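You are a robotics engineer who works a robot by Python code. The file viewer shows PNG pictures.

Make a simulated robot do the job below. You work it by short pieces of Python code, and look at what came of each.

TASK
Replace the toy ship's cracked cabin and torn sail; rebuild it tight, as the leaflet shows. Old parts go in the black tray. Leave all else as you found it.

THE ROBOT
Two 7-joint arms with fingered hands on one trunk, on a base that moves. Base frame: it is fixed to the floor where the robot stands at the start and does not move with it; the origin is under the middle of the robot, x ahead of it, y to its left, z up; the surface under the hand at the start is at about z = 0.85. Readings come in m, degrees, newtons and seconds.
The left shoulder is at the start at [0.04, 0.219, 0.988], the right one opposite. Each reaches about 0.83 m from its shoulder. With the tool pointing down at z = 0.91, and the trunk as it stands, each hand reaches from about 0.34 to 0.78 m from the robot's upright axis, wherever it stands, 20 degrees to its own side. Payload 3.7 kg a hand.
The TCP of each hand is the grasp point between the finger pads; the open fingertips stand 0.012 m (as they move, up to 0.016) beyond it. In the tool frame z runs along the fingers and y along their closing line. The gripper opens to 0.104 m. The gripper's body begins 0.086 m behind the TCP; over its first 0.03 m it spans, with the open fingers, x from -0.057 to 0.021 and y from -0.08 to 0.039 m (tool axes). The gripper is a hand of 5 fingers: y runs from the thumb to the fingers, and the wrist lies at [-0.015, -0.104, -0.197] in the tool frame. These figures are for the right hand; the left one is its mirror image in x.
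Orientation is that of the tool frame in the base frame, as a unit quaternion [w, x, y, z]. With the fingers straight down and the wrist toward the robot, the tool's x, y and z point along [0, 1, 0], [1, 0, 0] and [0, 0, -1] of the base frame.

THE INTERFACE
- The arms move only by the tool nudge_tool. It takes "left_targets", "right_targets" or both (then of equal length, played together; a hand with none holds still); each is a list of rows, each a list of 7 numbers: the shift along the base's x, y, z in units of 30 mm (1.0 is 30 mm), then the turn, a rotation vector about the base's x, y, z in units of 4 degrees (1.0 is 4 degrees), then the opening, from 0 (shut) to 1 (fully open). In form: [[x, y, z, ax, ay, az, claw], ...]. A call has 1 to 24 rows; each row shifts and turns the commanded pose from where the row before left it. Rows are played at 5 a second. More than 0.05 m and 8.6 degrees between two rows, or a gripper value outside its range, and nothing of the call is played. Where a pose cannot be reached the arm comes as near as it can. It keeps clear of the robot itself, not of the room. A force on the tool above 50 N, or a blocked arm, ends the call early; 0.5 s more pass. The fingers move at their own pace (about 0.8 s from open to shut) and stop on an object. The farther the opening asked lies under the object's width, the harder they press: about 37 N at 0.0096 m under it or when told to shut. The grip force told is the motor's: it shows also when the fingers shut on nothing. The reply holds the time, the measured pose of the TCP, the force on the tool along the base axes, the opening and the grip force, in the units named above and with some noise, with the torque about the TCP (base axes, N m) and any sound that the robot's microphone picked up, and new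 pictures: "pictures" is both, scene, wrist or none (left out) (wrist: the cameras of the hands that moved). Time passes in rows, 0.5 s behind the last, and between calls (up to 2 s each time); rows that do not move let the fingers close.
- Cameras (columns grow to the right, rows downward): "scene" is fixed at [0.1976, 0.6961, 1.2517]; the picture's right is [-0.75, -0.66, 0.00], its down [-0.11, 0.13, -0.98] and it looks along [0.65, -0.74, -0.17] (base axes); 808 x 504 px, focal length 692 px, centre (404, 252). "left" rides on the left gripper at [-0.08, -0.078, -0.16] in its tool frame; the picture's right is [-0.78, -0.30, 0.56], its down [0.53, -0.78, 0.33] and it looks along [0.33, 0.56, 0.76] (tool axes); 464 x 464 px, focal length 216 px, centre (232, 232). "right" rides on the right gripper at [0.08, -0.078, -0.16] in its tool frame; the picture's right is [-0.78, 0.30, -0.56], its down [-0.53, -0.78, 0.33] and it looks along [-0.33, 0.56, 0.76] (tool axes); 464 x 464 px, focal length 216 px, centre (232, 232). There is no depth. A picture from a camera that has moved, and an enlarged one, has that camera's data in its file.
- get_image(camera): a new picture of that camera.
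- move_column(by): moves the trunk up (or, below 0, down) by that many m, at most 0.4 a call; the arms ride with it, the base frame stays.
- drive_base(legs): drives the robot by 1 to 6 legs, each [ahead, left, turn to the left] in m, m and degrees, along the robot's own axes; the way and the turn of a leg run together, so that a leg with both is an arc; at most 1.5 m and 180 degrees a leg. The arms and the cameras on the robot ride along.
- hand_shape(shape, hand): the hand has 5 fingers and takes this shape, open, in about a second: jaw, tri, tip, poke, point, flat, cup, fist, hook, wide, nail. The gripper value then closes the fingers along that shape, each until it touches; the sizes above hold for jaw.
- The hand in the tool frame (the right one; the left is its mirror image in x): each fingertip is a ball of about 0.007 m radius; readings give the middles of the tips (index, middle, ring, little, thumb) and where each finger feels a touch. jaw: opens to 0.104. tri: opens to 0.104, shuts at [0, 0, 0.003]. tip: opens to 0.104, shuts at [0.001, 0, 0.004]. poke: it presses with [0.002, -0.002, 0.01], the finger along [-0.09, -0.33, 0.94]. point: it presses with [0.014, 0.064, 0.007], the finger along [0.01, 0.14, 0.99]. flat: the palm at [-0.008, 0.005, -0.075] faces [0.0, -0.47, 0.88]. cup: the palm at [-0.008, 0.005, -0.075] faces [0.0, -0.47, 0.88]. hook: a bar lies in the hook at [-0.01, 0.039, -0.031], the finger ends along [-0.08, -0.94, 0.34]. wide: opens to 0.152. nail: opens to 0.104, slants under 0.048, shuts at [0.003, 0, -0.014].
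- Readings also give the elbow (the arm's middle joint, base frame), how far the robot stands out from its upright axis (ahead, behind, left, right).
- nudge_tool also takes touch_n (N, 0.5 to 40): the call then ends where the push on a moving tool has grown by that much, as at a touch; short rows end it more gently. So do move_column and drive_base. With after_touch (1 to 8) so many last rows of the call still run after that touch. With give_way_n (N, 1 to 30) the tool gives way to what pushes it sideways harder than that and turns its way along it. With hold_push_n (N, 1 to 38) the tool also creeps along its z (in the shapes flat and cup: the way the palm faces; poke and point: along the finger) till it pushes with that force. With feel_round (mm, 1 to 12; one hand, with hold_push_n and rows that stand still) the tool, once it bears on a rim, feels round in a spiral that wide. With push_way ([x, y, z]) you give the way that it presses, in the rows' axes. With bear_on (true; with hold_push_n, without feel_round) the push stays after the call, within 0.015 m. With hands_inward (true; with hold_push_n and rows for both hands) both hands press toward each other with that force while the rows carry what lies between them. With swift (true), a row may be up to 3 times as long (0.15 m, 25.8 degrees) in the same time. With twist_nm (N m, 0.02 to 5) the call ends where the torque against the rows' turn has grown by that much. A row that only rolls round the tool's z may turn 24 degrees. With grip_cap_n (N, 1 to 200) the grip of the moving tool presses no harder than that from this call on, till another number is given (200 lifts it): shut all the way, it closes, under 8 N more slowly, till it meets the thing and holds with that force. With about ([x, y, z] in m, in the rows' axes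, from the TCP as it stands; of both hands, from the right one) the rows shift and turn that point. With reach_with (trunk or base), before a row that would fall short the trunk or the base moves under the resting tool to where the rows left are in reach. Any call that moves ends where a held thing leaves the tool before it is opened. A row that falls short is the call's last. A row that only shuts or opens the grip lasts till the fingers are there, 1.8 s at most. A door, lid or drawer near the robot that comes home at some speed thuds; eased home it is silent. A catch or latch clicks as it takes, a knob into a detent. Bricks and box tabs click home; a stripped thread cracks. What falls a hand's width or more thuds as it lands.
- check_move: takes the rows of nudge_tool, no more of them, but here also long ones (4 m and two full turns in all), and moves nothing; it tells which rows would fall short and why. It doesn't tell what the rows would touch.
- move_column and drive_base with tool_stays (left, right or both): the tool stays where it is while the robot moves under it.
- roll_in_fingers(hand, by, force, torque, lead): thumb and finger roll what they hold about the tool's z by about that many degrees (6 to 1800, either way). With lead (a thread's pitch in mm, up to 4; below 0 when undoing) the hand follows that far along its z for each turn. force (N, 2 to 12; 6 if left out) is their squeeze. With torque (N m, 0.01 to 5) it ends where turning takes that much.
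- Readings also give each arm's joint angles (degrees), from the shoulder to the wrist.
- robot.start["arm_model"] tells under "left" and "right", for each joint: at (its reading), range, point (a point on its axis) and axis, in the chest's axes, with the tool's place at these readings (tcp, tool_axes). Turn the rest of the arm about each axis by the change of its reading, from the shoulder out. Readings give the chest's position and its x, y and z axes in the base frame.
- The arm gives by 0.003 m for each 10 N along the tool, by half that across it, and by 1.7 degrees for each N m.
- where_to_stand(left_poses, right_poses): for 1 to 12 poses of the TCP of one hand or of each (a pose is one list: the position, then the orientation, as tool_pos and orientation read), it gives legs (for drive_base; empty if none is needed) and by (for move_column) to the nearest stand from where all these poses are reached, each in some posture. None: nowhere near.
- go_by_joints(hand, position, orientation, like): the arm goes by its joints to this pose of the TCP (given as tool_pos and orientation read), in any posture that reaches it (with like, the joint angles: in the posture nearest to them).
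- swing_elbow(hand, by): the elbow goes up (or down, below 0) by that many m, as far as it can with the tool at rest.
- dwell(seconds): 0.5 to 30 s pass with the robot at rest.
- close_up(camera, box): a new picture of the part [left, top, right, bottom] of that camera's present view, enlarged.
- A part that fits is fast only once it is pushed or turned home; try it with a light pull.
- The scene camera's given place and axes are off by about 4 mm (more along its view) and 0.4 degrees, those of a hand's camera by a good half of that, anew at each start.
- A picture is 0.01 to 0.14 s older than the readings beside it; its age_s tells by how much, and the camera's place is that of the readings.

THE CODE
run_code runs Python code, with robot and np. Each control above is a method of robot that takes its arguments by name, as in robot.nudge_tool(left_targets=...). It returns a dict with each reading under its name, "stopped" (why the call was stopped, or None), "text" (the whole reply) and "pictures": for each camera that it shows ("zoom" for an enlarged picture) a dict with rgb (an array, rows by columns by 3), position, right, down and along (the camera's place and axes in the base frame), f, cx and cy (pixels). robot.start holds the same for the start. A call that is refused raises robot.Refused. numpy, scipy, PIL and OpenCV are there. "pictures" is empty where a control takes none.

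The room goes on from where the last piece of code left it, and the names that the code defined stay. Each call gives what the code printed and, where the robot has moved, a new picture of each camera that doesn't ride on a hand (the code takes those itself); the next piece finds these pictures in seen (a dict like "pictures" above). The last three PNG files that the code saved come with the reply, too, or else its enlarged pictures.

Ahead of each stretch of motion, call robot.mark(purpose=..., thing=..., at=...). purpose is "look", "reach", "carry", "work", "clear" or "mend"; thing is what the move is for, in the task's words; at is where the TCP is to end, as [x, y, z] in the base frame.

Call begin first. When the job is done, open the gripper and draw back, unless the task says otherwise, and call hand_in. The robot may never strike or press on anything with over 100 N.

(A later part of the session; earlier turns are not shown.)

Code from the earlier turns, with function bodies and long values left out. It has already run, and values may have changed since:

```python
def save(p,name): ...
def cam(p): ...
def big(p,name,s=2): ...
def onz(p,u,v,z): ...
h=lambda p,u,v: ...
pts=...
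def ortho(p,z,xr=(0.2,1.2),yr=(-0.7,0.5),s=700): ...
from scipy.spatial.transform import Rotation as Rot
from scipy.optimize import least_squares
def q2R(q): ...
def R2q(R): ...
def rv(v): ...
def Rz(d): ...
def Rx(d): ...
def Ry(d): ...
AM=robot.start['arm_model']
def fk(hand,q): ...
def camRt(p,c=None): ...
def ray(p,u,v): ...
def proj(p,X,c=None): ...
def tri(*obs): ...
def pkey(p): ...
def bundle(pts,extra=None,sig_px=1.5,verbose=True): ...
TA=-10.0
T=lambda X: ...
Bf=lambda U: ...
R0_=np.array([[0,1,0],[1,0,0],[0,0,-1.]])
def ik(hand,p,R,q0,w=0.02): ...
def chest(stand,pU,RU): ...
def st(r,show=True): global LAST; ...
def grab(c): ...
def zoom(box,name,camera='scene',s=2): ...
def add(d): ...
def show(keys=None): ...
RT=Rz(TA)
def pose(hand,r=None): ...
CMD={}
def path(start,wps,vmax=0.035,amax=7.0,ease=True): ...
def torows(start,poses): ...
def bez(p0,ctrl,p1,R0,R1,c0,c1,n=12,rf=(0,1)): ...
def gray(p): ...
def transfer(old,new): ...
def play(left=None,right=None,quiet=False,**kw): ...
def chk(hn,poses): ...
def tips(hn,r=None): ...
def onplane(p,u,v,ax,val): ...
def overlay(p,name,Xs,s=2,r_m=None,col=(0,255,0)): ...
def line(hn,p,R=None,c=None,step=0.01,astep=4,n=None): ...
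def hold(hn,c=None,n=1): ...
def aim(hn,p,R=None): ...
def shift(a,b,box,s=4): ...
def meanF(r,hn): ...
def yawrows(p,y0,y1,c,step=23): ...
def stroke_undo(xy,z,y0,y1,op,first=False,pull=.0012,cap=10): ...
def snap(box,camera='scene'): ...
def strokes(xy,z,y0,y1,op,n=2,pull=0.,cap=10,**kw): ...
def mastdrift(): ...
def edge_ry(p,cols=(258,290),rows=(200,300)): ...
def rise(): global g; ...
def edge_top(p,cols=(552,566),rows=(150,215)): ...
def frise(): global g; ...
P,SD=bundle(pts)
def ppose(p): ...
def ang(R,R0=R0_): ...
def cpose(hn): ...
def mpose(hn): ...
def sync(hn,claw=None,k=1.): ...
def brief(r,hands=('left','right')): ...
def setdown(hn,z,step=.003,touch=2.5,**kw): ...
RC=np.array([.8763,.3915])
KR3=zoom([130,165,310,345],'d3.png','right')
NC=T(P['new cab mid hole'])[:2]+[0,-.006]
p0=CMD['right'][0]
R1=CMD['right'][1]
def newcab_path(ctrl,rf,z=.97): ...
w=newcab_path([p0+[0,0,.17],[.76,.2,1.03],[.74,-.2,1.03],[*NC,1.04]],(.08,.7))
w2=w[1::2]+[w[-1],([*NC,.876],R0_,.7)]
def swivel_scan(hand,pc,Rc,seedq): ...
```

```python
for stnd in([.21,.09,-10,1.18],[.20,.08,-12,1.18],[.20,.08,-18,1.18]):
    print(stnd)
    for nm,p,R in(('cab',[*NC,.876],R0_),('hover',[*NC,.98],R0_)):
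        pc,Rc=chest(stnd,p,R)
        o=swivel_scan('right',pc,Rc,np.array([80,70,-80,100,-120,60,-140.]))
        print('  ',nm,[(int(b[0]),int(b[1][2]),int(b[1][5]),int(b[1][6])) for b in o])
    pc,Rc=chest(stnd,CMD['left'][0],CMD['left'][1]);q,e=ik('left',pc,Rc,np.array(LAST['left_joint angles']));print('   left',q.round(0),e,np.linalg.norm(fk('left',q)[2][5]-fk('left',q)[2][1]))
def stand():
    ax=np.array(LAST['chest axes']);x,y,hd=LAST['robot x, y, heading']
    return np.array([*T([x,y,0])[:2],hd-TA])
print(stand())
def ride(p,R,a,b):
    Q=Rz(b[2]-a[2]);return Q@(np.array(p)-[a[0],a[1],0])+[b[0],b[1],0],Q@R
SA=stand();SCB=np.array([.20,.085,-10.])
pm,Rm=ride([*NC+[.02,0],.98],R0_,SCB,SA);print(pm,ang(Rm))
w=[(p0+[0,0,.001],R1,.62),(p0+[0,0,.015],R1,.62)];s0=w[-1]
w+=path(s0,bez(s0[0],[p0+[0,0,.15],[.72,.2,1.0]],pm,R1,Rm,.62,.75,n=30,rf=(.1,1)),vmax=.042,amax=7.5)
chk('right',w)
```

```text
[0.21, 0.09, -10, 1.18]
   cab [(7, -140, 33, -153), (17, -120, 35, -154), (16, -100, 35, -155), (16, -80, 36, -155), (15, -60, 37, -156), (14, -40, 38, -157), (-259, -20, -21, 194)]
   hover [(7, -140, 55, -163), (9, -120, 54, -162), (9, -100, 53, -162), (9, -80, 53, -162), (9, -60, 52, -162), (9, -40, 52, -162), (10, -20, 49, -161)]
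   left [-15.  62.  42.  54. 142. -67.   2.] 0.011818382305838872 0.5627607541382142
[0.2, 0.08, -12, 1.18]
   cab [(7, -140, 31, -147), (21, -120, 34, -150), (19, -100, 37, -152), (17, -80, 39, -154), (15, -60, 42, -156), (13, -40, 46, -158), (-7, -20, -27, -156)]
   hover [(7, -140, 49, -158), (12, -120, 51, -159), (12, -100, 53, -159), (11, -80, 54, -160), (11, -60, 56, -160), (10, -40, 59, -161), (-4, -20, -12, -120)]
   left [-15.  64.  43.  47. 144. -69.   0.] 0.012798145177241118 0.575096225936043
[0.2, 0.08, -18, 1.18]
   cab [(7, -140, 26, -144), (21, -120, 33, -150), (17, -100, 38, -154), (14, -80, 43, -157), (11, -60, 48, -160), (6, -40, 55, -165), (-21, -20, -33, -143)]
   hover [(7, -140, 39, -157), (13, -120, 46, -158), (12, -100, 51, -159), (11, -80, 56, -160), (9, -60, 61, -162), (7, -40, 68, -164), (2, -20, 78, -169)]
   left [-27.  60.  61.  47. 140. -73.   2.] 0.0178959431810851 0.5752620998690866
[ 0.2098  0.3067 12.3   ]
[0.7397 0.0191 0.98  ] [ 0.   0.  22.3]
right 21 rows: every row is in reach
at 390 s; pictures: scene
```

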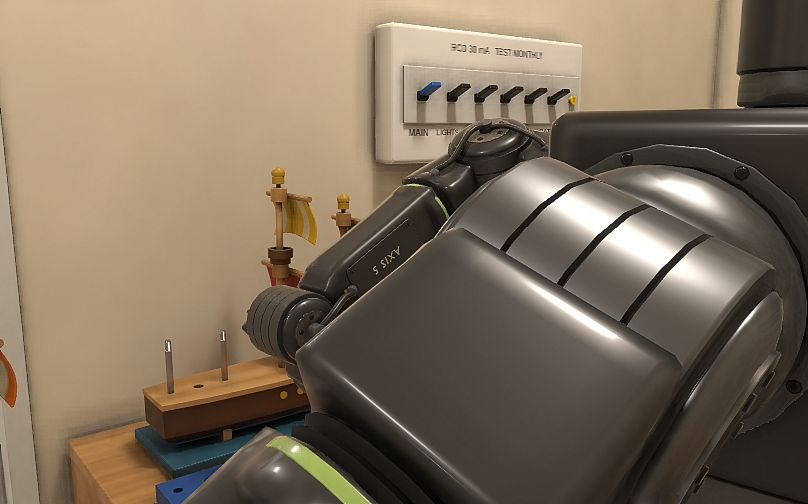

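```python
def drive_to(b,**kw):
    a=stand();dh=b[2]-a[2]
    d=Rz(-(a[2]+dh/2))@np.array([b[0]-a[0],b[1]-a[1],0])
    if abs(dh)>.1: d=d*(np.radians(dh)/2)/np.sin(np.radians(dh)/2)
    r=st(robot.drive_base(legs=[[float(d[0]),float(d[1]),float(dh)]],**kw),False)
    print('leg',d,dh,'now',stand(),r['stopped']);return r
SCB=np.array([.19,.08,-5.])
robot.mark(purpose='reach',thing='new red cabin',at=[float(x) for x in Bf([*NC,.8765])])
pm,Rm=ride([*NC+[.015,.02],.985],Rz(-8)@R0_,SCB,SA);print(pm,ang(Rm))
w=[(p0+[0,0,.001],R1,.62),(p0+[0,0,.015],R1,.62)];s0=w[-1]
w+=path(s0,bez(s0[0],[p0+[0,0,.15],[.70,.2,1.0]],pm,R1,Rm,.62,.75,n=30,rf=(.1,1)),vmax=.042,amax=7.5)
if chk('right',w):
    r=play(None,w)
    if not r['stopped']:
        pM=grab('right');big(pM,'R0.png')
        r=drive_to(SCB,tool_stays='left');brief(r)
        big(grab('right'),'R.png');big(grab('left'),'L.png')
```

```text
[ 0.71   -0.0007  0.985 ] [0.  0.  9.3]
right 19 rows: every row is in reach
t=394.6 stopped=None
 right p=[0.7125 0.0004 0.9839] F=[ 0.1  0.4 -0.6] M=[ 0.01  0.   -0.02] gap=0.0768 grip=0.1 q=[ 122   92 -121  121 -112   60 -142] dcmd=[ 2.5  1.  -1.1] mm, [ 0.2 -0.  -0.2] deg
  > left_touch: [[-0.009, 0.0021, 0.0038], [0.0089, 0.0033, 0.0024], -, -, [-0.0015, -0.0057, 0.0027]]
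leg [-0.0344 -0.2258  0.    ] -17.3 now [ 0.1914  0.0788 -5.1   ] None
t=399.7 stopped=None
 left p=[0.7091 0.6617 1.0613] F=[-0.5  0.2 -0.4] M=[-0.01 -0.02  0.  ] gap=0.0003 grip=8.4 q=[  8  68  12  44 152 -66  -3] dcmd=[-0.7 -1.8  0.3] mm, [0.1 0.4 0.1] deg
 right p=[ 0.5787 -0.3607  0.9843] F=[-0.4 -0.6  0.5] M=[0.03 0.01 0.01] gap=0.0768 grip=0.3 q=[ 122   92 -121  121 -112   61 -142] dcmd=[-131.3 -360.1   -0.7] mm, [  0.1  -0.1 -17.4] deg
  > left_touch: [[-0.0087, 0.0017, 0.0037], [0.0086, 0.0035, 0.0041], -, -, [-0.0008, -0.0061, 0.0027]]
at 400 s; pictures: scene, R0.png, R.png, L.png
```

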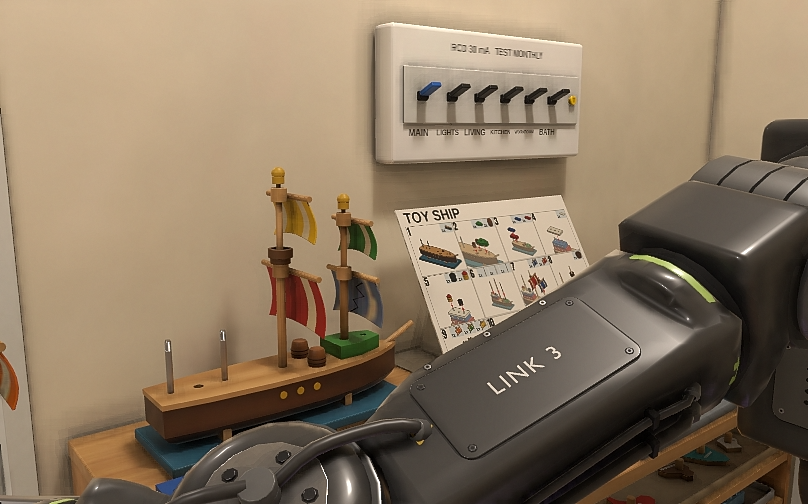

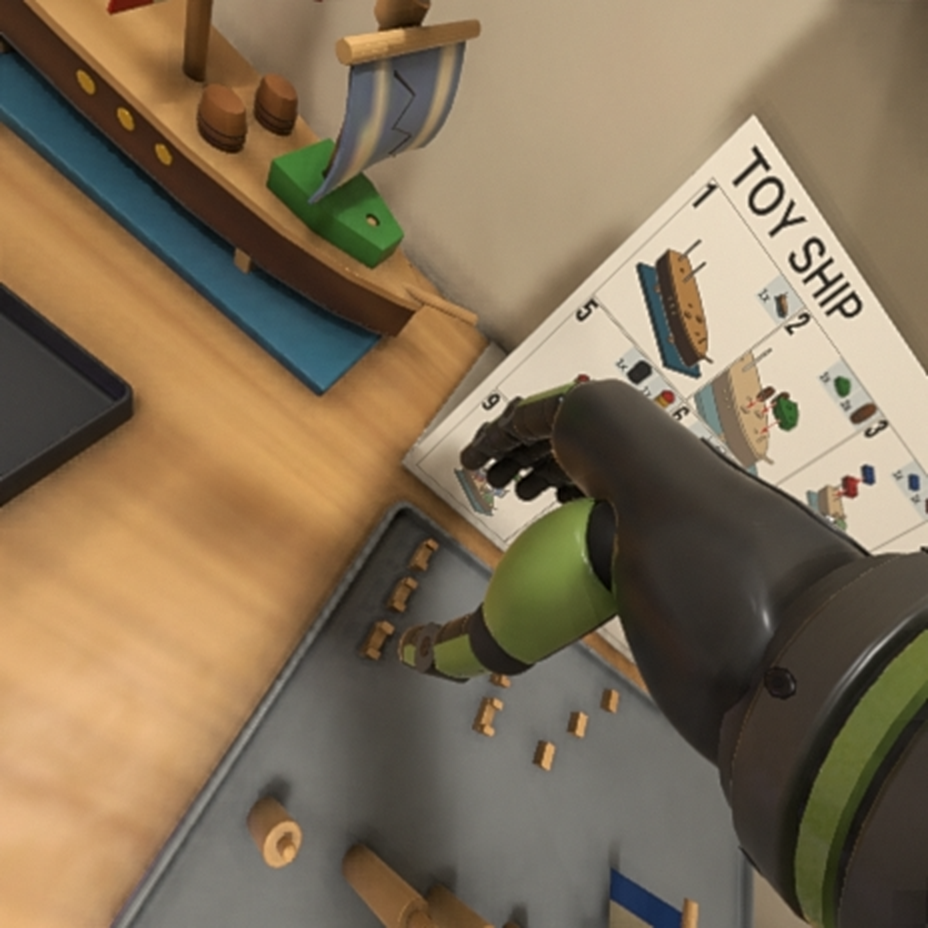

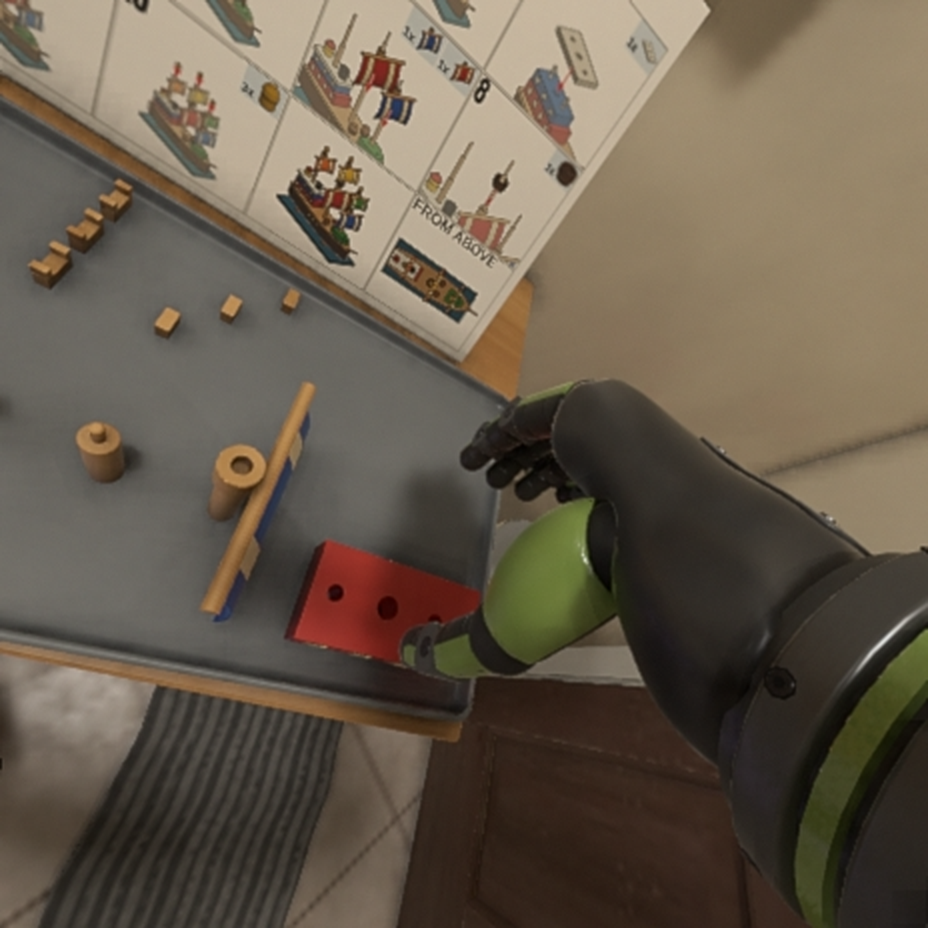

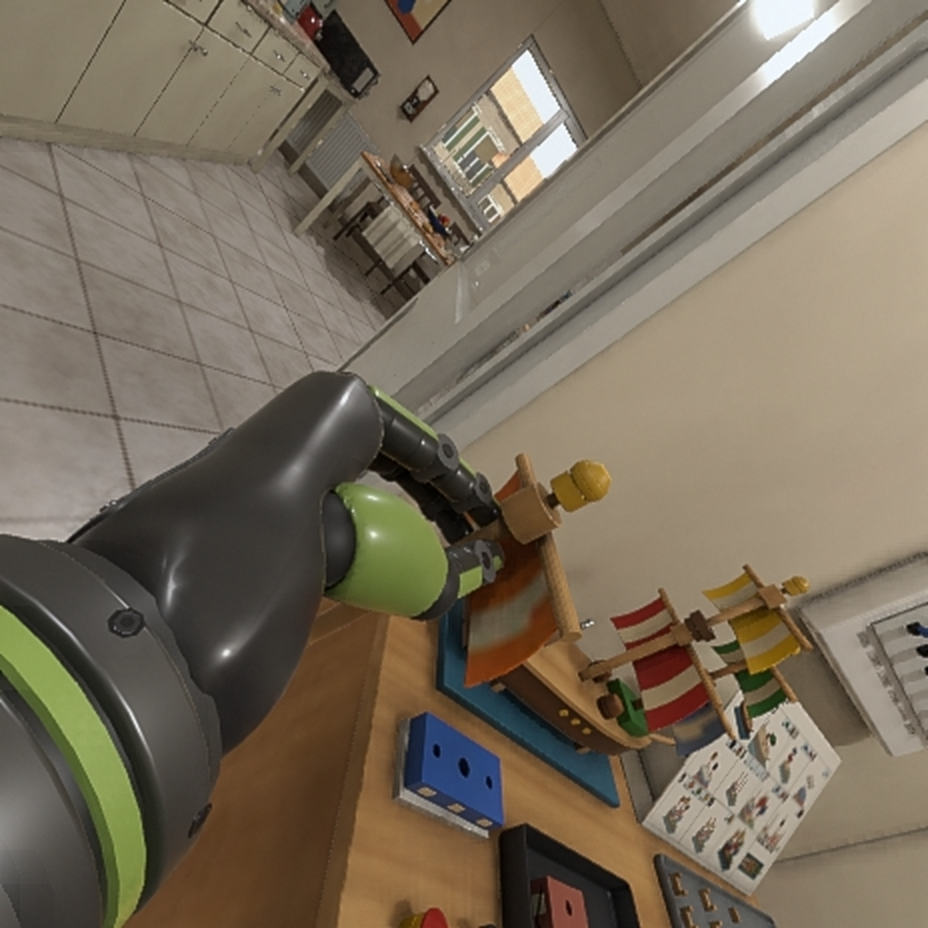

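```python
N1=zoom([130,240,250,360],'d1.png','right');N2=zoom([70,185,200,315],'d2.png','right');N3=zoom([200,0,330,130],'d3.png','right')
```

```text
at 400 s; pictures: d1.png, d2.png, d3.png
```

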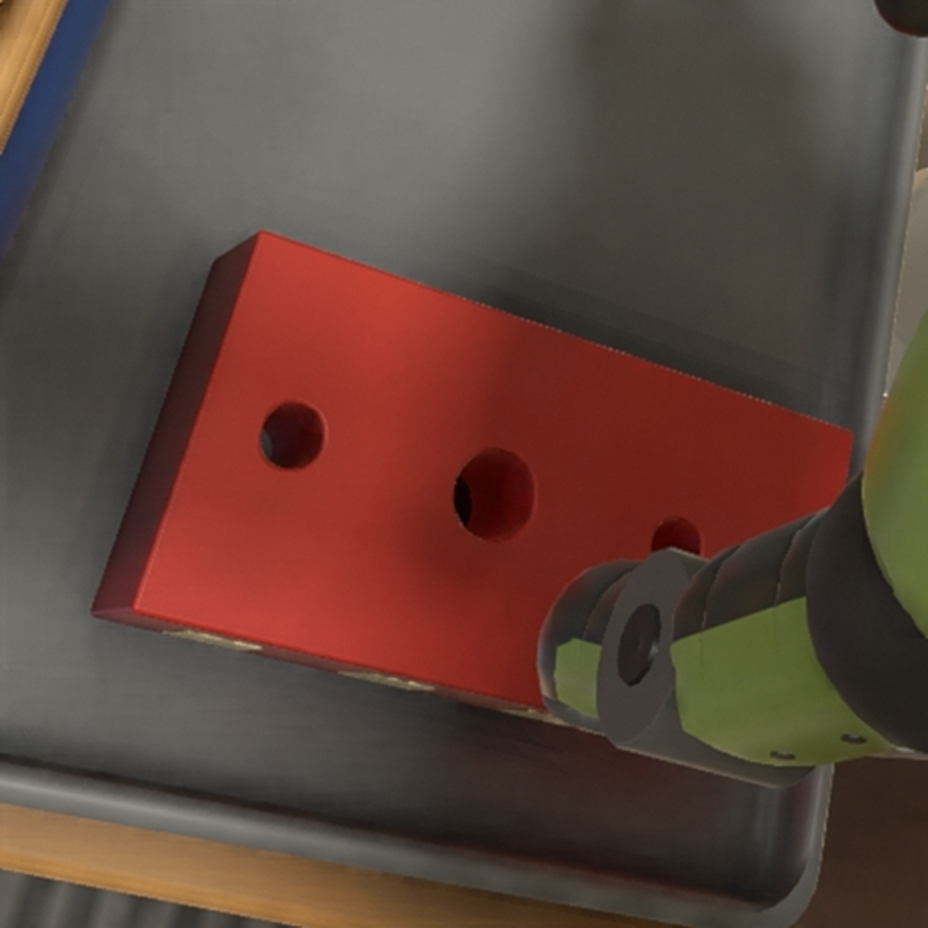

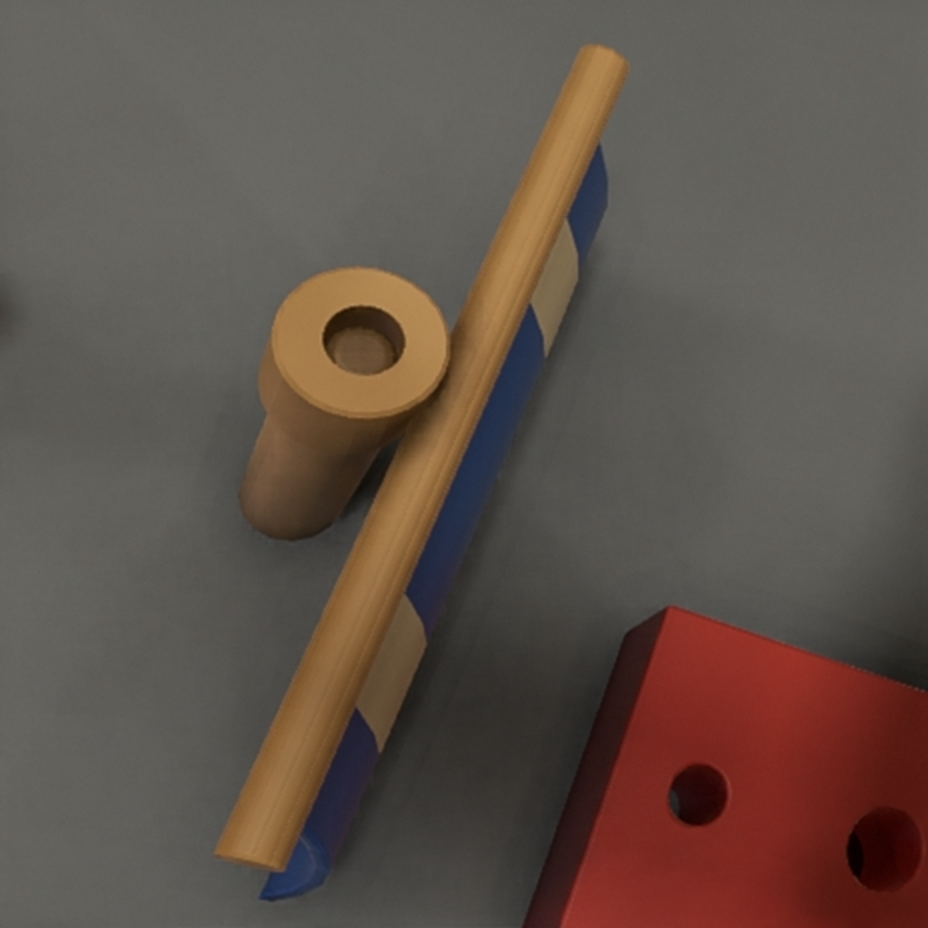

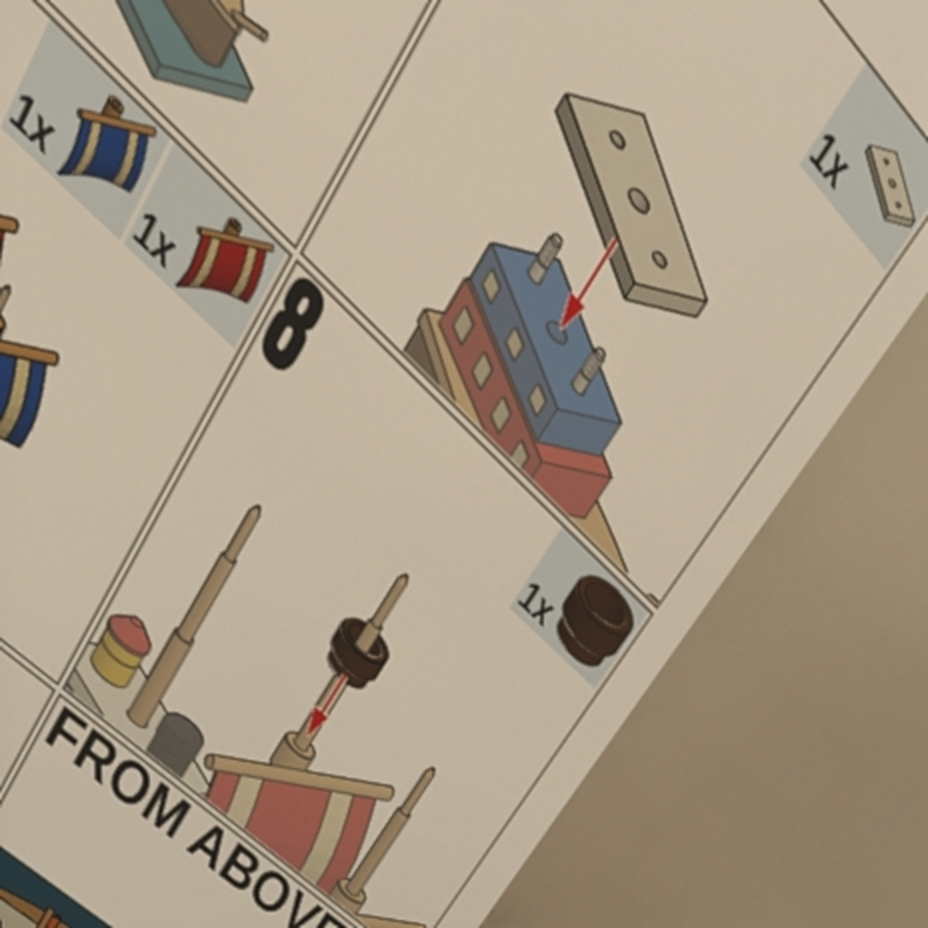

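```python
add({'new cab mid hole':[h(N1,495,495)],'new cab corner':[h(N1,135,609)],'new sail hole':[h(N2,363,341)],'new yard near':[h(N2,249,860)],'new cab hole2':[h(N1,677,546)]})
for k in('new cab mid hole','new cab corner','new sail hole','new yard near','new cab hole2'): print(k,T(tri(*pts[k])[0]),tri(*pts[k])[1])
for n,uv in{'far-stern':(262,232),'near-stern':(135,609),'far-bow':(853,432),'h1':(294,435),'mid':(495,495)}.items(): print(n,T(onz(N1,uv[0]/2,uv[1]/2,.8815)))
print('yard far',T(onz(N2,605/2,55/2,.925)),'near',T(onz(N2,249/2,860/2,.925)),'collar',T(onz(N2,361/2,342/2,.934)))
# the old cabin in the hand, for reference
def intool(p,uv,zt):
    o,d=ray(p,uv[0]/2,uv[1]/2);t,R=ppose(p);o=R.T@(T(o)-t);d=R.T@T(d);return o+d*(zt-o[2])/d[2]
for uv in((327,232),(157,516),(327,410),(500,520)): print(intool(KR3,uv,-.0055))
```

```text
new cab mid hole [ 0.562  -0.378   0.8817] [0.4, 1.3, 1.0]
new cab corner [ 0.533  -0.3293  0.881 ] [0.6, 1.4, 1.1]
new sail hole [ 0.5928 -0.2671  0.9347] [0.4, 1.0, 0.8]
new yard near [ 0.5313 -0.2822  0.924 ] [0.4, 0.5, 0.4]
new cab hole2 [ 0.5629 -0.4127  0.8817] [0.4, 1.4, 1.2]
far-stern [ 0.5901 -0.3289  0.8815]
near-stern [ 0.5334 -0.3302  0.8815]
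far-bow [ 0.5928 -0.4458  0.8815]
h1 [ 0.5623 -0.3442  0.8815]
mid [ 0.5628 -0.379   0.8815]
yard far [ 0.6565 -0.2797  0.925 ] near [ 0.5315 -0.2824  0.925 ] collar [ 0.5934 -0.2675  0.934 ]
[ 0.0541  0.0305 -0.0055]
[ 0.0559 -0.026  -0.0055]
[ 0.0407  0.002  -0.0055]
[ 0.0055  0.0013 -0.0055]
at 400 s; pictures: none, as the robot has not moved
```

```python
print('rim',T(onz(N1,200,415,.866)),T(onz(N1,200,428,.866)))
sync('right')
RN=Rz(1.3)@R0_;pg=np.array([.5627,-.3843,.8765])
s0=CMD['right']
w=path(s0,bez(s0[0],[pg+[0,0,.06]],pg+[0,0,.025],s0[1],RN,.75,.66,n=12,rf=(0,.8)),vmax=.02)
if chk('right',w+[(pg,RN,.66)]):
    r=play(None,w);sync('right',k=.6)
    N4=zoom([130,165,310,345],'d1.png','right')
    for uv in(): pass
```

```text
rim [ 0.5138 -0.3844  0.866 ] [ 0.5104 -0.3855  0.866 ]
right 7 rows: every row is in reach
t=401.9 stopped=None
 right p=[ 0.5621 -0.3859  0.9031] F=[ 0.9 -1.2 -0.3] M=[-0.02  0.03 -0.04] gap=0.0693 grip=0.1 q=[ 113   95 -129  114 -111   41 -158] dcmd=[-0.6 -1.6  1.6] mm, [ 0.   0.3 -0.2] deg
  > left_touch: [[-0.0101, 0.0019, 0.0036], [0.0104, 0.0029, 0.0043], -, -, [-0.0004, -0.0059, 0.0027]]
at 402 s; pictures: scene, d1.png
```

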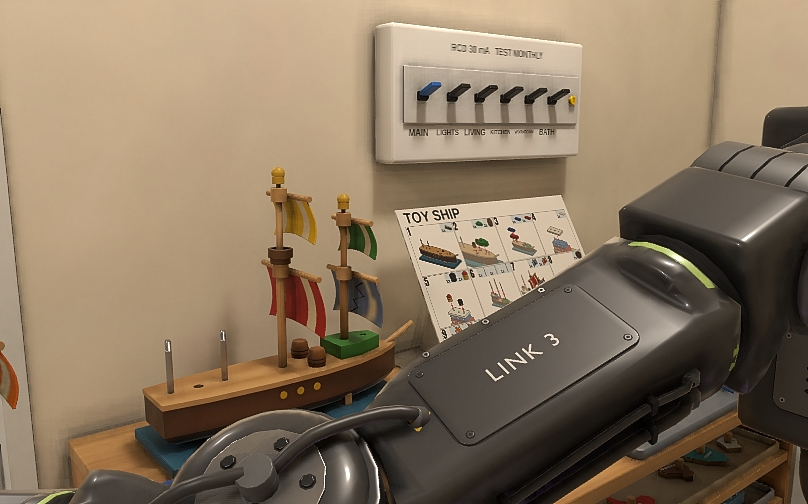

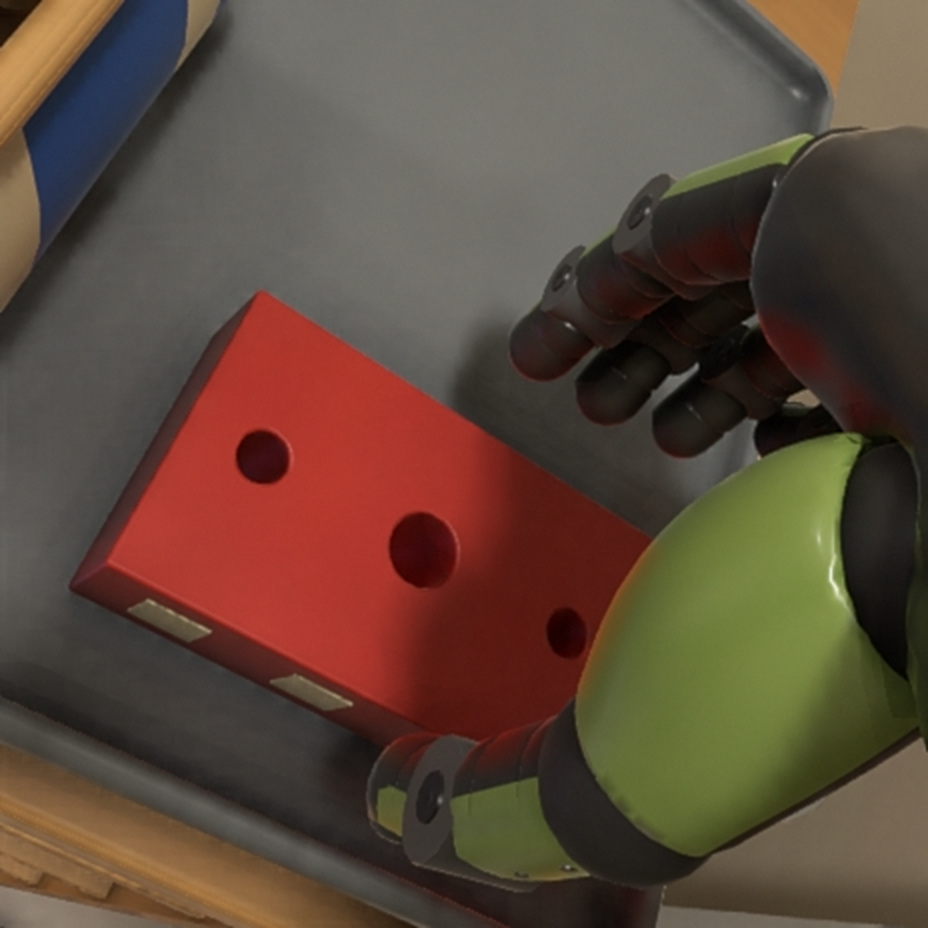

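```python
def pnp(p,model,uv,x0=None,prior=None):
    """model: points in the part's frame (x to stern, y away, z down, as the tool's). Returns t (mm), rot (deg) in the tool frame."""
    t,R=ppose(p);model=np.array(model,float)
    def f(x):
        X=(RT@(t[:,None]+R@(rv(np.radians(x[3:]))@model.T+x[:3,None]/1000))).T
        e=(2*proj(p,X)-np.array(uv)).ravel()/1.5
        return np.r_[e,x[3:5]/(prior or 1.0)]
    s=least_squares(f,np.zeros(6) if x0 is None else x0)
    return s.x.round(2),round(float(np.sqrt(np.mean(s.fun[:-2]**2))*1.5),1)
RM=[(.035,0,0),(0,0,0),(.0494,.0285,0),(.0494,-.0285,0),(.0494,-.0285,.025),(-.035,0,0)]
print('old',pnp(KR3,RM[:5],[(327,410),(500,520),(327,232),(157,516),(111,550)]))
x,e=pnp(N4,RM,[(264,456),(424,549),(263,291),(107,562),(70,587),(567,633)]);print('new',x,e)
pg=CMD['right'][0]+CMD['right'][1]@(x[:3]/1000-[.0055,.0005,-.0055]);RN=CMD['right'][1]@Rz(x[5]);print(pg,ang(RN))
```

```text
old (array([ 5.49,  1.27, -5.17,  0.04, -0.69,  1.83]), 0.6)
new [ 5.55  1.28 21.   -0.25 -0.11  0.05] 0.6
[ 0.563  -0.3852  0.876 ] [0.03 0.16 1.12]
at 402 s; pictures: none, as the robot has not moved
```

```python
w=line('right',pg,RN,.66,step=.01);w+=[w[-1],(pg,RN,.46)]
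r=play(None,w,grip_cap_n=12)
robot.mark(purpose='carry',thing='new red cabin: onto the rods of the ship',at=[float(x) for x in Bf([*RC,.951])])
s0=CMD['right']
w=path(s0,bez(s0[0],[pg+[0,0,.08]],[.578,-.362,.995],RN,Rz(-7)@R0_,.46,.46,n=12,rf=(.3,1)),vmax=.022)
if not r['stopped'] and chk('right',w):
    r=play(None,w)
    N5=zoom([130,165,310,345],'d1.png','right')
```

```text
t=404.0 stopped=None
 right p=[ 0.5631 -0.3859  0.8755] F=[ 0.5 -0.8 -0.6] M=[ 0.    0.04 -0.02] gap=0.0525 grip=11.7 q=[ 110   93 -132  112 -115   36 -155] dcmd=[ 0.1 -0.8 -0.5] mm, [0.  0.1 0. ] deg
  > left_mean force: [0.03, -0.1, -0.15]
  > left_touch: [[-0.0094, 0.002, 0.0045], [0.0099, 0.0025, 0.0041], -, -, [-0.0006, -0.0069, 0.0036]]
  > right_mean force: [0.04, -0.09, 0.2]
  > right_touch: [[0.0053, 0.0282, 0.0039], [-0.01, 0.0277, 0.0041], [-0.0278, 0.0281, 0.0002], -, [0.0005, -0.0297, 0.0034]]
right 7 rows: every row is in reach
t=405.9 stopped=None
 right p=[ 0.5783 -0.3633  0.9936] F=[-0.2  0.5 -1.2] M=[ 0.01 -0.03 -0.01] gap=0.0518 grip=12.1 q=[ 117   92 -116  120 -111   60 -145] dcmd=[ 0.3 -1.3 -1.4] mm, [-0.   0.2  0. ] deg
  > left_touch: [[-0.0092, 0.0018, 0.0037], [0.01, 0.0029, 0.0042], -, -, [0.0, -0.006, 0.0041]]
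  > right_touch: [[0.0062, 0.028, 0.004], [-0.0114, 0.0282, 0.004], [-0.0273, 0.028, 0.0], -, [0.0002, -0.0298, 0.0034]]
at 406 s; pictures: scene, d1.png
```

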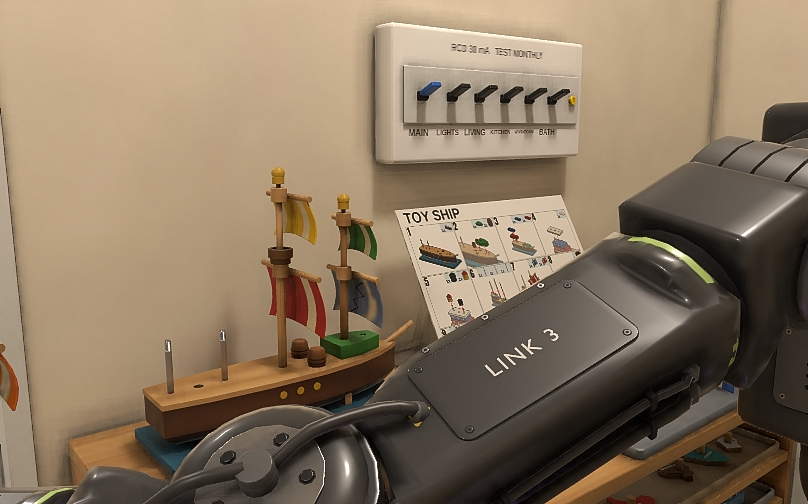

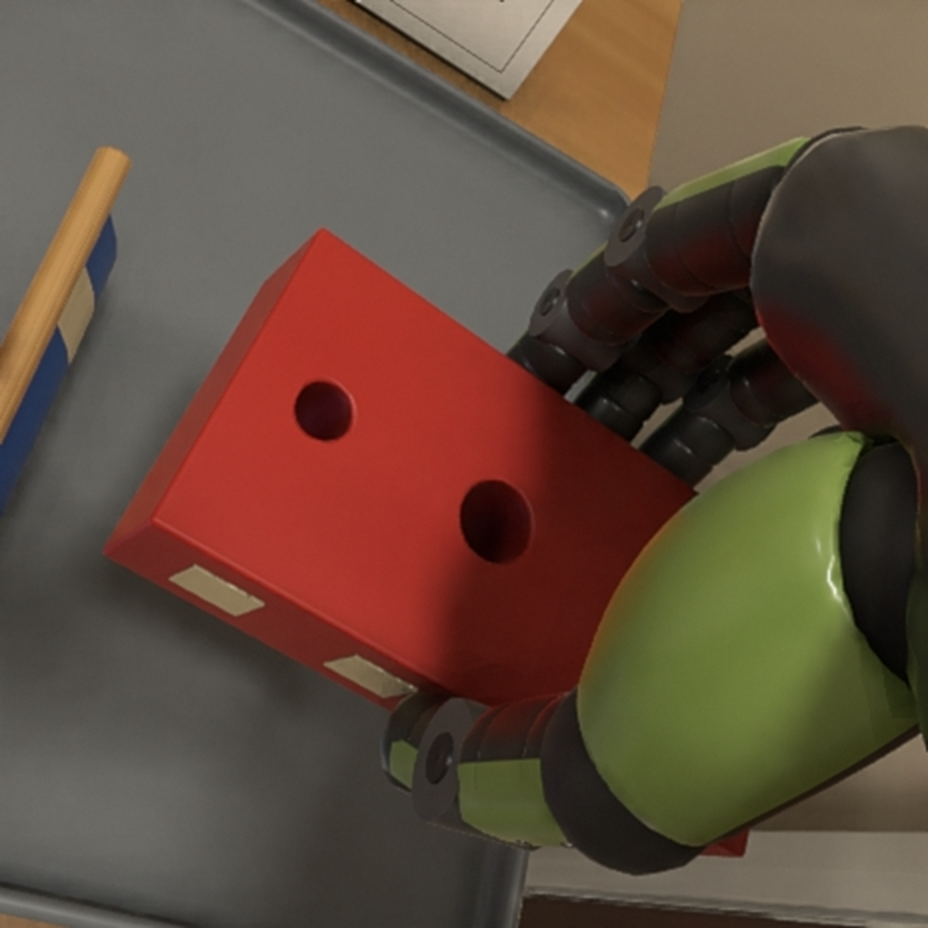

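```python
r=drive_to(np.array([.21,.303,12.3]),tool_stays='left');brief(r);print(r['chest position'])
sync('right')
xn,e=pnp(N5,RM[:5],[(324,410),(496,521),(324,229),(154,518),(105,551)]);print(xn,e)
def target_for(x,pmid,yaw=-.6):
    """tool pose that puts a part with in-hand pose x (mm, deg) level at pmid"""
    Rp=Rz(yaw)@R0_;R=Rp@rv(np.radians(x[3:])).T
    return np.array(pmid)-R@(x[:3]/1000),R
MID=(T(P['rod1'])+T(P['rod2']))/2;print(MID)
pt,Rt=target_for(xn,[MID[0],MID[1],.998+.025+.008]);print(pt,ang(Rt))
s0=CMD['right']
w=path(s0,bez(s0[0],[[.70,.20,1.04],[.70,.43,1.07],[.84,.395,1.06]],pt,s0[1],Rt,.46,.46,n=30),vmax=.035)
print(np.array([x[0] for x in w]));chk('right',w)
```

```text
leg [0.0327 0.2233 0.    ] 17.4 now [ 0.2094  0.2986 12.2   ] None
t=411.1 stopped=None
 left p=[0.7095 0.659  1.0602] F=[-0.1 -0.   0.1] M=[ 0.07  0.01 -0.01] gap=0.0014 grip=7.9 q=[ 22  57 -23  96 134 -20  17] dcmd=[-0.4 -4.5 -0.8] mm, [0.2 0.4 0.2] deg
 right p=[ 0.7124 -0.0067  0.9939] F=[ 0.5  0.3 -1.5] M=[-0.01  0.01 -0.01] gap=0.0517 grip=12.3 q=[ 117   92 -116  120 -110   60 -145] dcmd=[134.4 355.3  -1.1] mm, [-0.1  0.1 17.4] deg
  > left_touch: [[-0.0091, 0.0013, 0.0041], [0.009, 0.0024, 0.0025], -, -, [-0.0009, -0.0059, 0.0033]]
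  > right_touch: [[0.0062, 0.0286, 0.0035], [-0.0109, 0.0277, 0.004], [-0.0286, 0.0284, -0.0002], -, [-0.0005, -0.0299, 0.0027]]
[0.2611, 0.2572, 1.1869]
[ 6.15  0.72 -5.49 -0.01  0.33  1.45] 0.2
[0.8761 0.3977 0.9979]
[0.8755 0.3915 1.0255] [-0.33  0.01  0.85]
[[0.7114 0.0096 0.9975]
 [0.71   0.0393 1.0038]
 [0.7089 0.0691 1.0099]
 [0.7082 0.0989 1.0157]
 [0.7082 0.1288 1.0213]
 [0.7091 0.1587 1.0267]
 [0.7109 0.1886 1.0319]
 [0.7139 0.2185 1.0368]
 [0.7183 0.2482 1.0415]
 [0.7249 0.2776 1.0457]
 [0.734  0.3063 1.0495]
 [0.7466 0.3338 1.0524]
 [0.7641 0.3586 1.0541]
 [0.787  0.3784 1.0536]
 [0.8145 0.3904 1.05  ]
 [0.8436 0.3941 1.0425]
 [0.8658 0.3927 1.0327]
 [0.8755 0.3915 1.0255]]
right 18 rows: every row is in reach
at 411 s; pictures: scene
```

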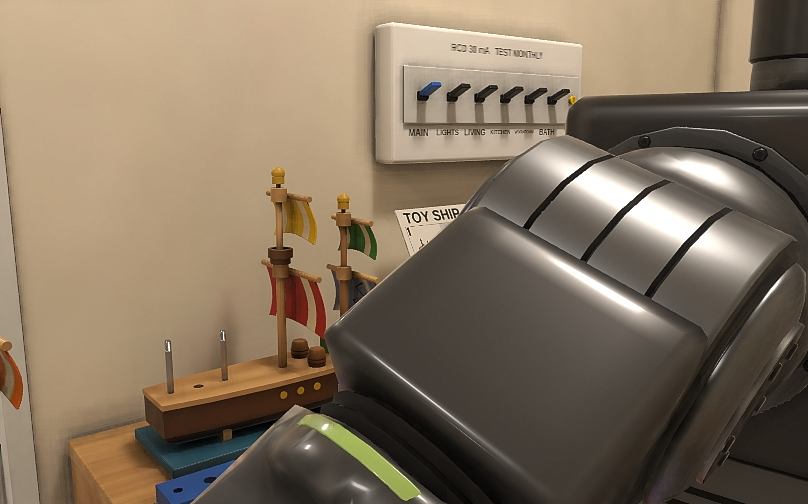

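```python
r=play(None,w);sync('right',k=.5)
M3=zoom([130,165,310,345],'d3.png','right');M1=zoom([125,280,275,420],'d1.png')
```

```text
t=415.5 stopped=None
 right p=[0.8738 0.3915 1.0257] F=[-0.2 -0.1 -1.4] M=[0. 0. 0.] gap=0.0508 grip=11.8 q=[ 102    9 -106   60 -107   67 -111] dcmd=[-1.7 -0.   0.2] mm, [ 0.1  0.1 -0.1] deg
  > left_touch: [[-0.0078, 0.0025, 0.0041], [0.0085, 0.0025, 0.0035], -, -, [-0.0002, -0.0063, 0.0023]]
  > right_touch: [[0.0055, 0.0296, 0.0039], [-0.0113, 0.0266, 0.0042], [-0.0272, 0.0277, -0.0006], -, [-0.0001, -0.0285, 0.0031]]
at 416 s; pictures: scene, d3.png, d1.png
```

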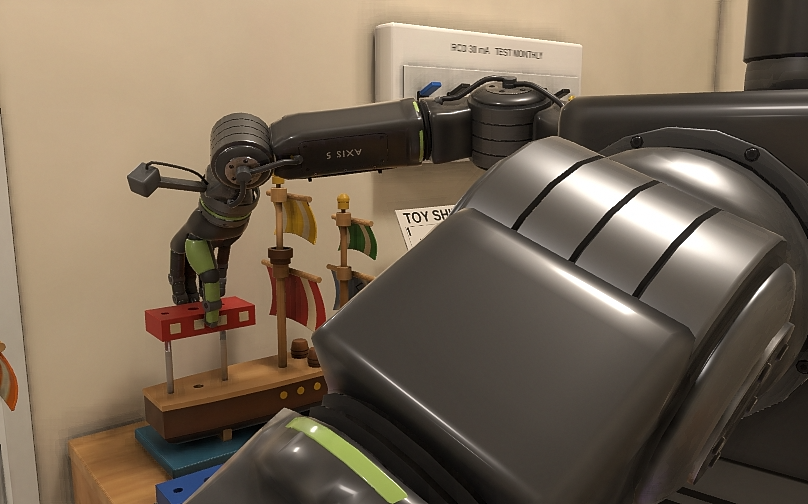

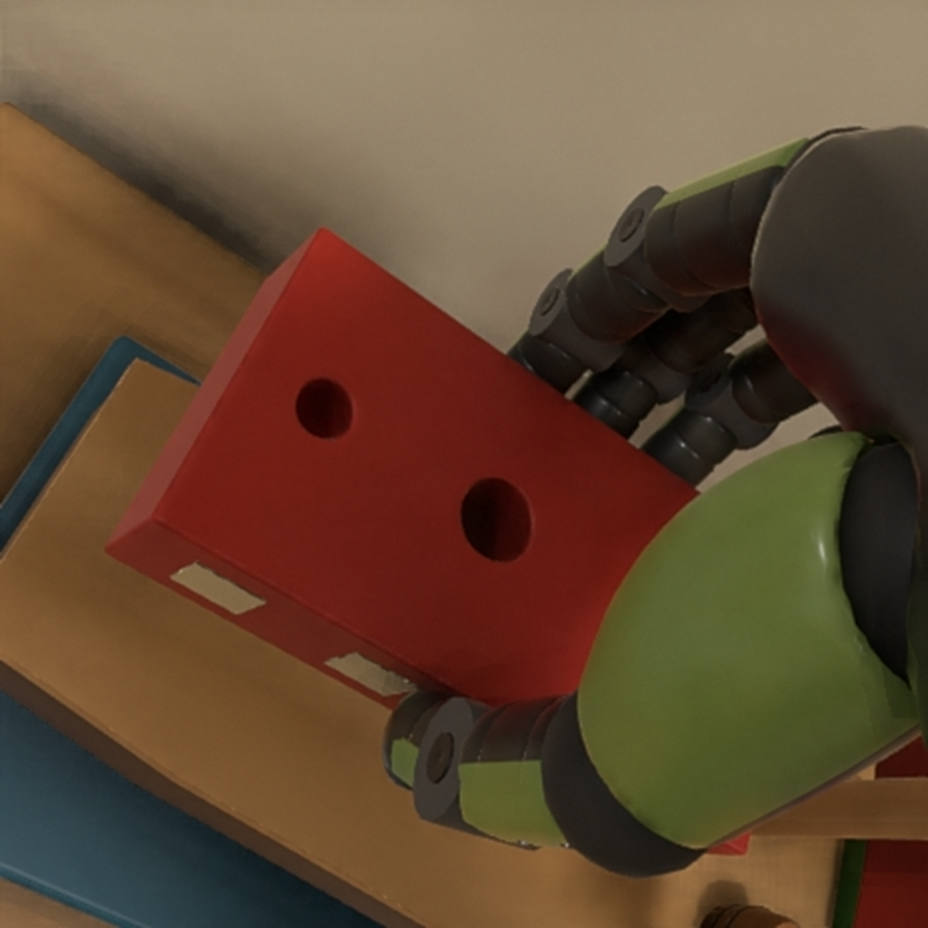

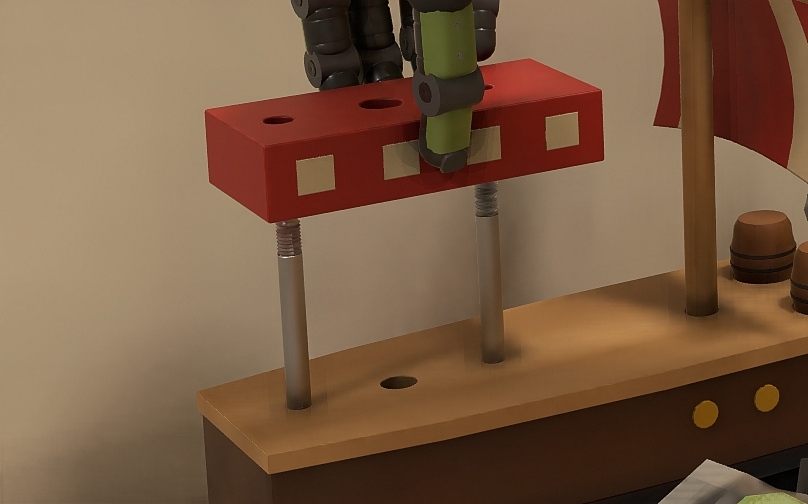

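```python
def fixed(p,hn='right'):
    """the picture with its place taken from the filtered pose"""
    q=dict(p);t,R=ppose(p);q['position']=np.array(p['position'])+RT@(CMD[hn][0]-t);return q
def fitpart(model,obs,x0,tilt=1.0):
    """world pose (table axes) of a part from obs=[(picture,index,u,v,sigma)]; the part's frame is like the tool's"""
    model=np.array(model,float)
    def f(x):
        Rp=rv(np.radians(x[3:]))@R0_;X=(RT@(x[:3,None]+Rp@model.T)).T
        return np.r_[np.concatenate([(proj(p,X[i])-[u,v])/s for p,i,u,v,s in obs]),x[3:5]/tilt]
    s=least_squares(f,np.r_[x0,0,0,0],x_scale=[.001]*3+[1]*3);return s.x,s.fun.round(1)
Mf=fixed(M3)
hobs=lambda p,l:[(p,i,u/2,v/2,1.5) for i,u,v in l]
sobs=lambda p,l:[(p,i,u,v,1.) for i,u,v in l]
RM2=RM+[(-.0675,-.0285,0),(-.0675,-.0285,.025),(-.0675,.0285,0)]
x,e=fitpart(RM2,hobs(Mf,[(0,324,408),(1,496,519),(2,324,228),(3,154,517),(4,105,550)])+sobs(M1,[(0,278,120),(1,380,104),(2,205,109),(3,266,146),(4,270,223),(6,602,90),(7,604,160),(8,528,59)]),[.876,.397,1.03])
print(x,e,'off mm',(x[:2]-MID[:2])*1000)
print(proj(M1,P['rod1']),proj(M1,Bf([.8764,.4325,.9315])),proj(M1,Bf([.8759,.363,.9315])),T(onz(M1,299,406,.9315)),T(onz(M1,493,359,.9315)),T(onz(M1,398,382,.9315)))
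```

```text
[ 0.8762  0.3985  1.0308  0.3302 -0.2629 -0.0259] [-1.  -0.9 -1.  -1.4 -1.5 -1.4 -0.8 -0.7 -0.6 -0.8  1.   0.2  1.3 -0.3  0.5  0.2  0.8  0.4  1.  -1.1 -0.5  0.3 -0.4 -0.2  1.  -0.2  0.3 -0.3] off mm [0.0353 0.7477]
[287.653 215.631] [299.3174 404.777 ] [492.7855 358.9303] [0.8754 0.433  0.9315] [0.8758 0.363  0.9315] [0.8756 0.3981 0.9315]
at 416 s; pictures: none, as the robot has not moved
```

```python
p0=CMD['right'][0];R1=Rz(-.35)@CMD['right'][1]
w=[(p0+[0,-.0007,-.004],R1,.46)];CM=list(CMD['right']);CMD['right']=list(w[0]);w+=line('right',[p0[0],p0[1]-.0007,.9465],step=.005);CMD['right']=CM
r=play(None,w,touch_n=4)
CMD['right'][0][:2]=w[-1][0][:2];CMD['right'][1]=R1
M3=zoom([130,165,310,345],'d3.png','right');M1=zoom([125,300,275,420],'d1.png')
```

```text
t=416.9 stopped=stopped in row 4 (right hand): the force on the tool changed by as much as was asked; the 
 right p=[0.8738 0.3924 1.0176] F=[-0.2  0.7 -0.3] M=[ 0.01 -0.04  0.01] gap=0.0508 grip=11.6 q=[ 102    9 -107   60 -107   67 -110] dcmd=[-0.9  1.6 71.1] mm, [0.  0.  0.3] deg
  > left_touch: [[-0.0084, 0.0028, 0.0039], [0.0086, 0.0026, 0.0027], -, -, [0.0002, -0.0058, 0.0028]]
  > right_touch: [[0.006, 0.0283, 0.0034], [-0.0113, 0.0275, 0.004], [-0.0266, 0.0274, -0.0007], -, [0.0004, -0.0305, 0.0029]]
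at 417 s; pictures: scene, d3.png, d1.png
```

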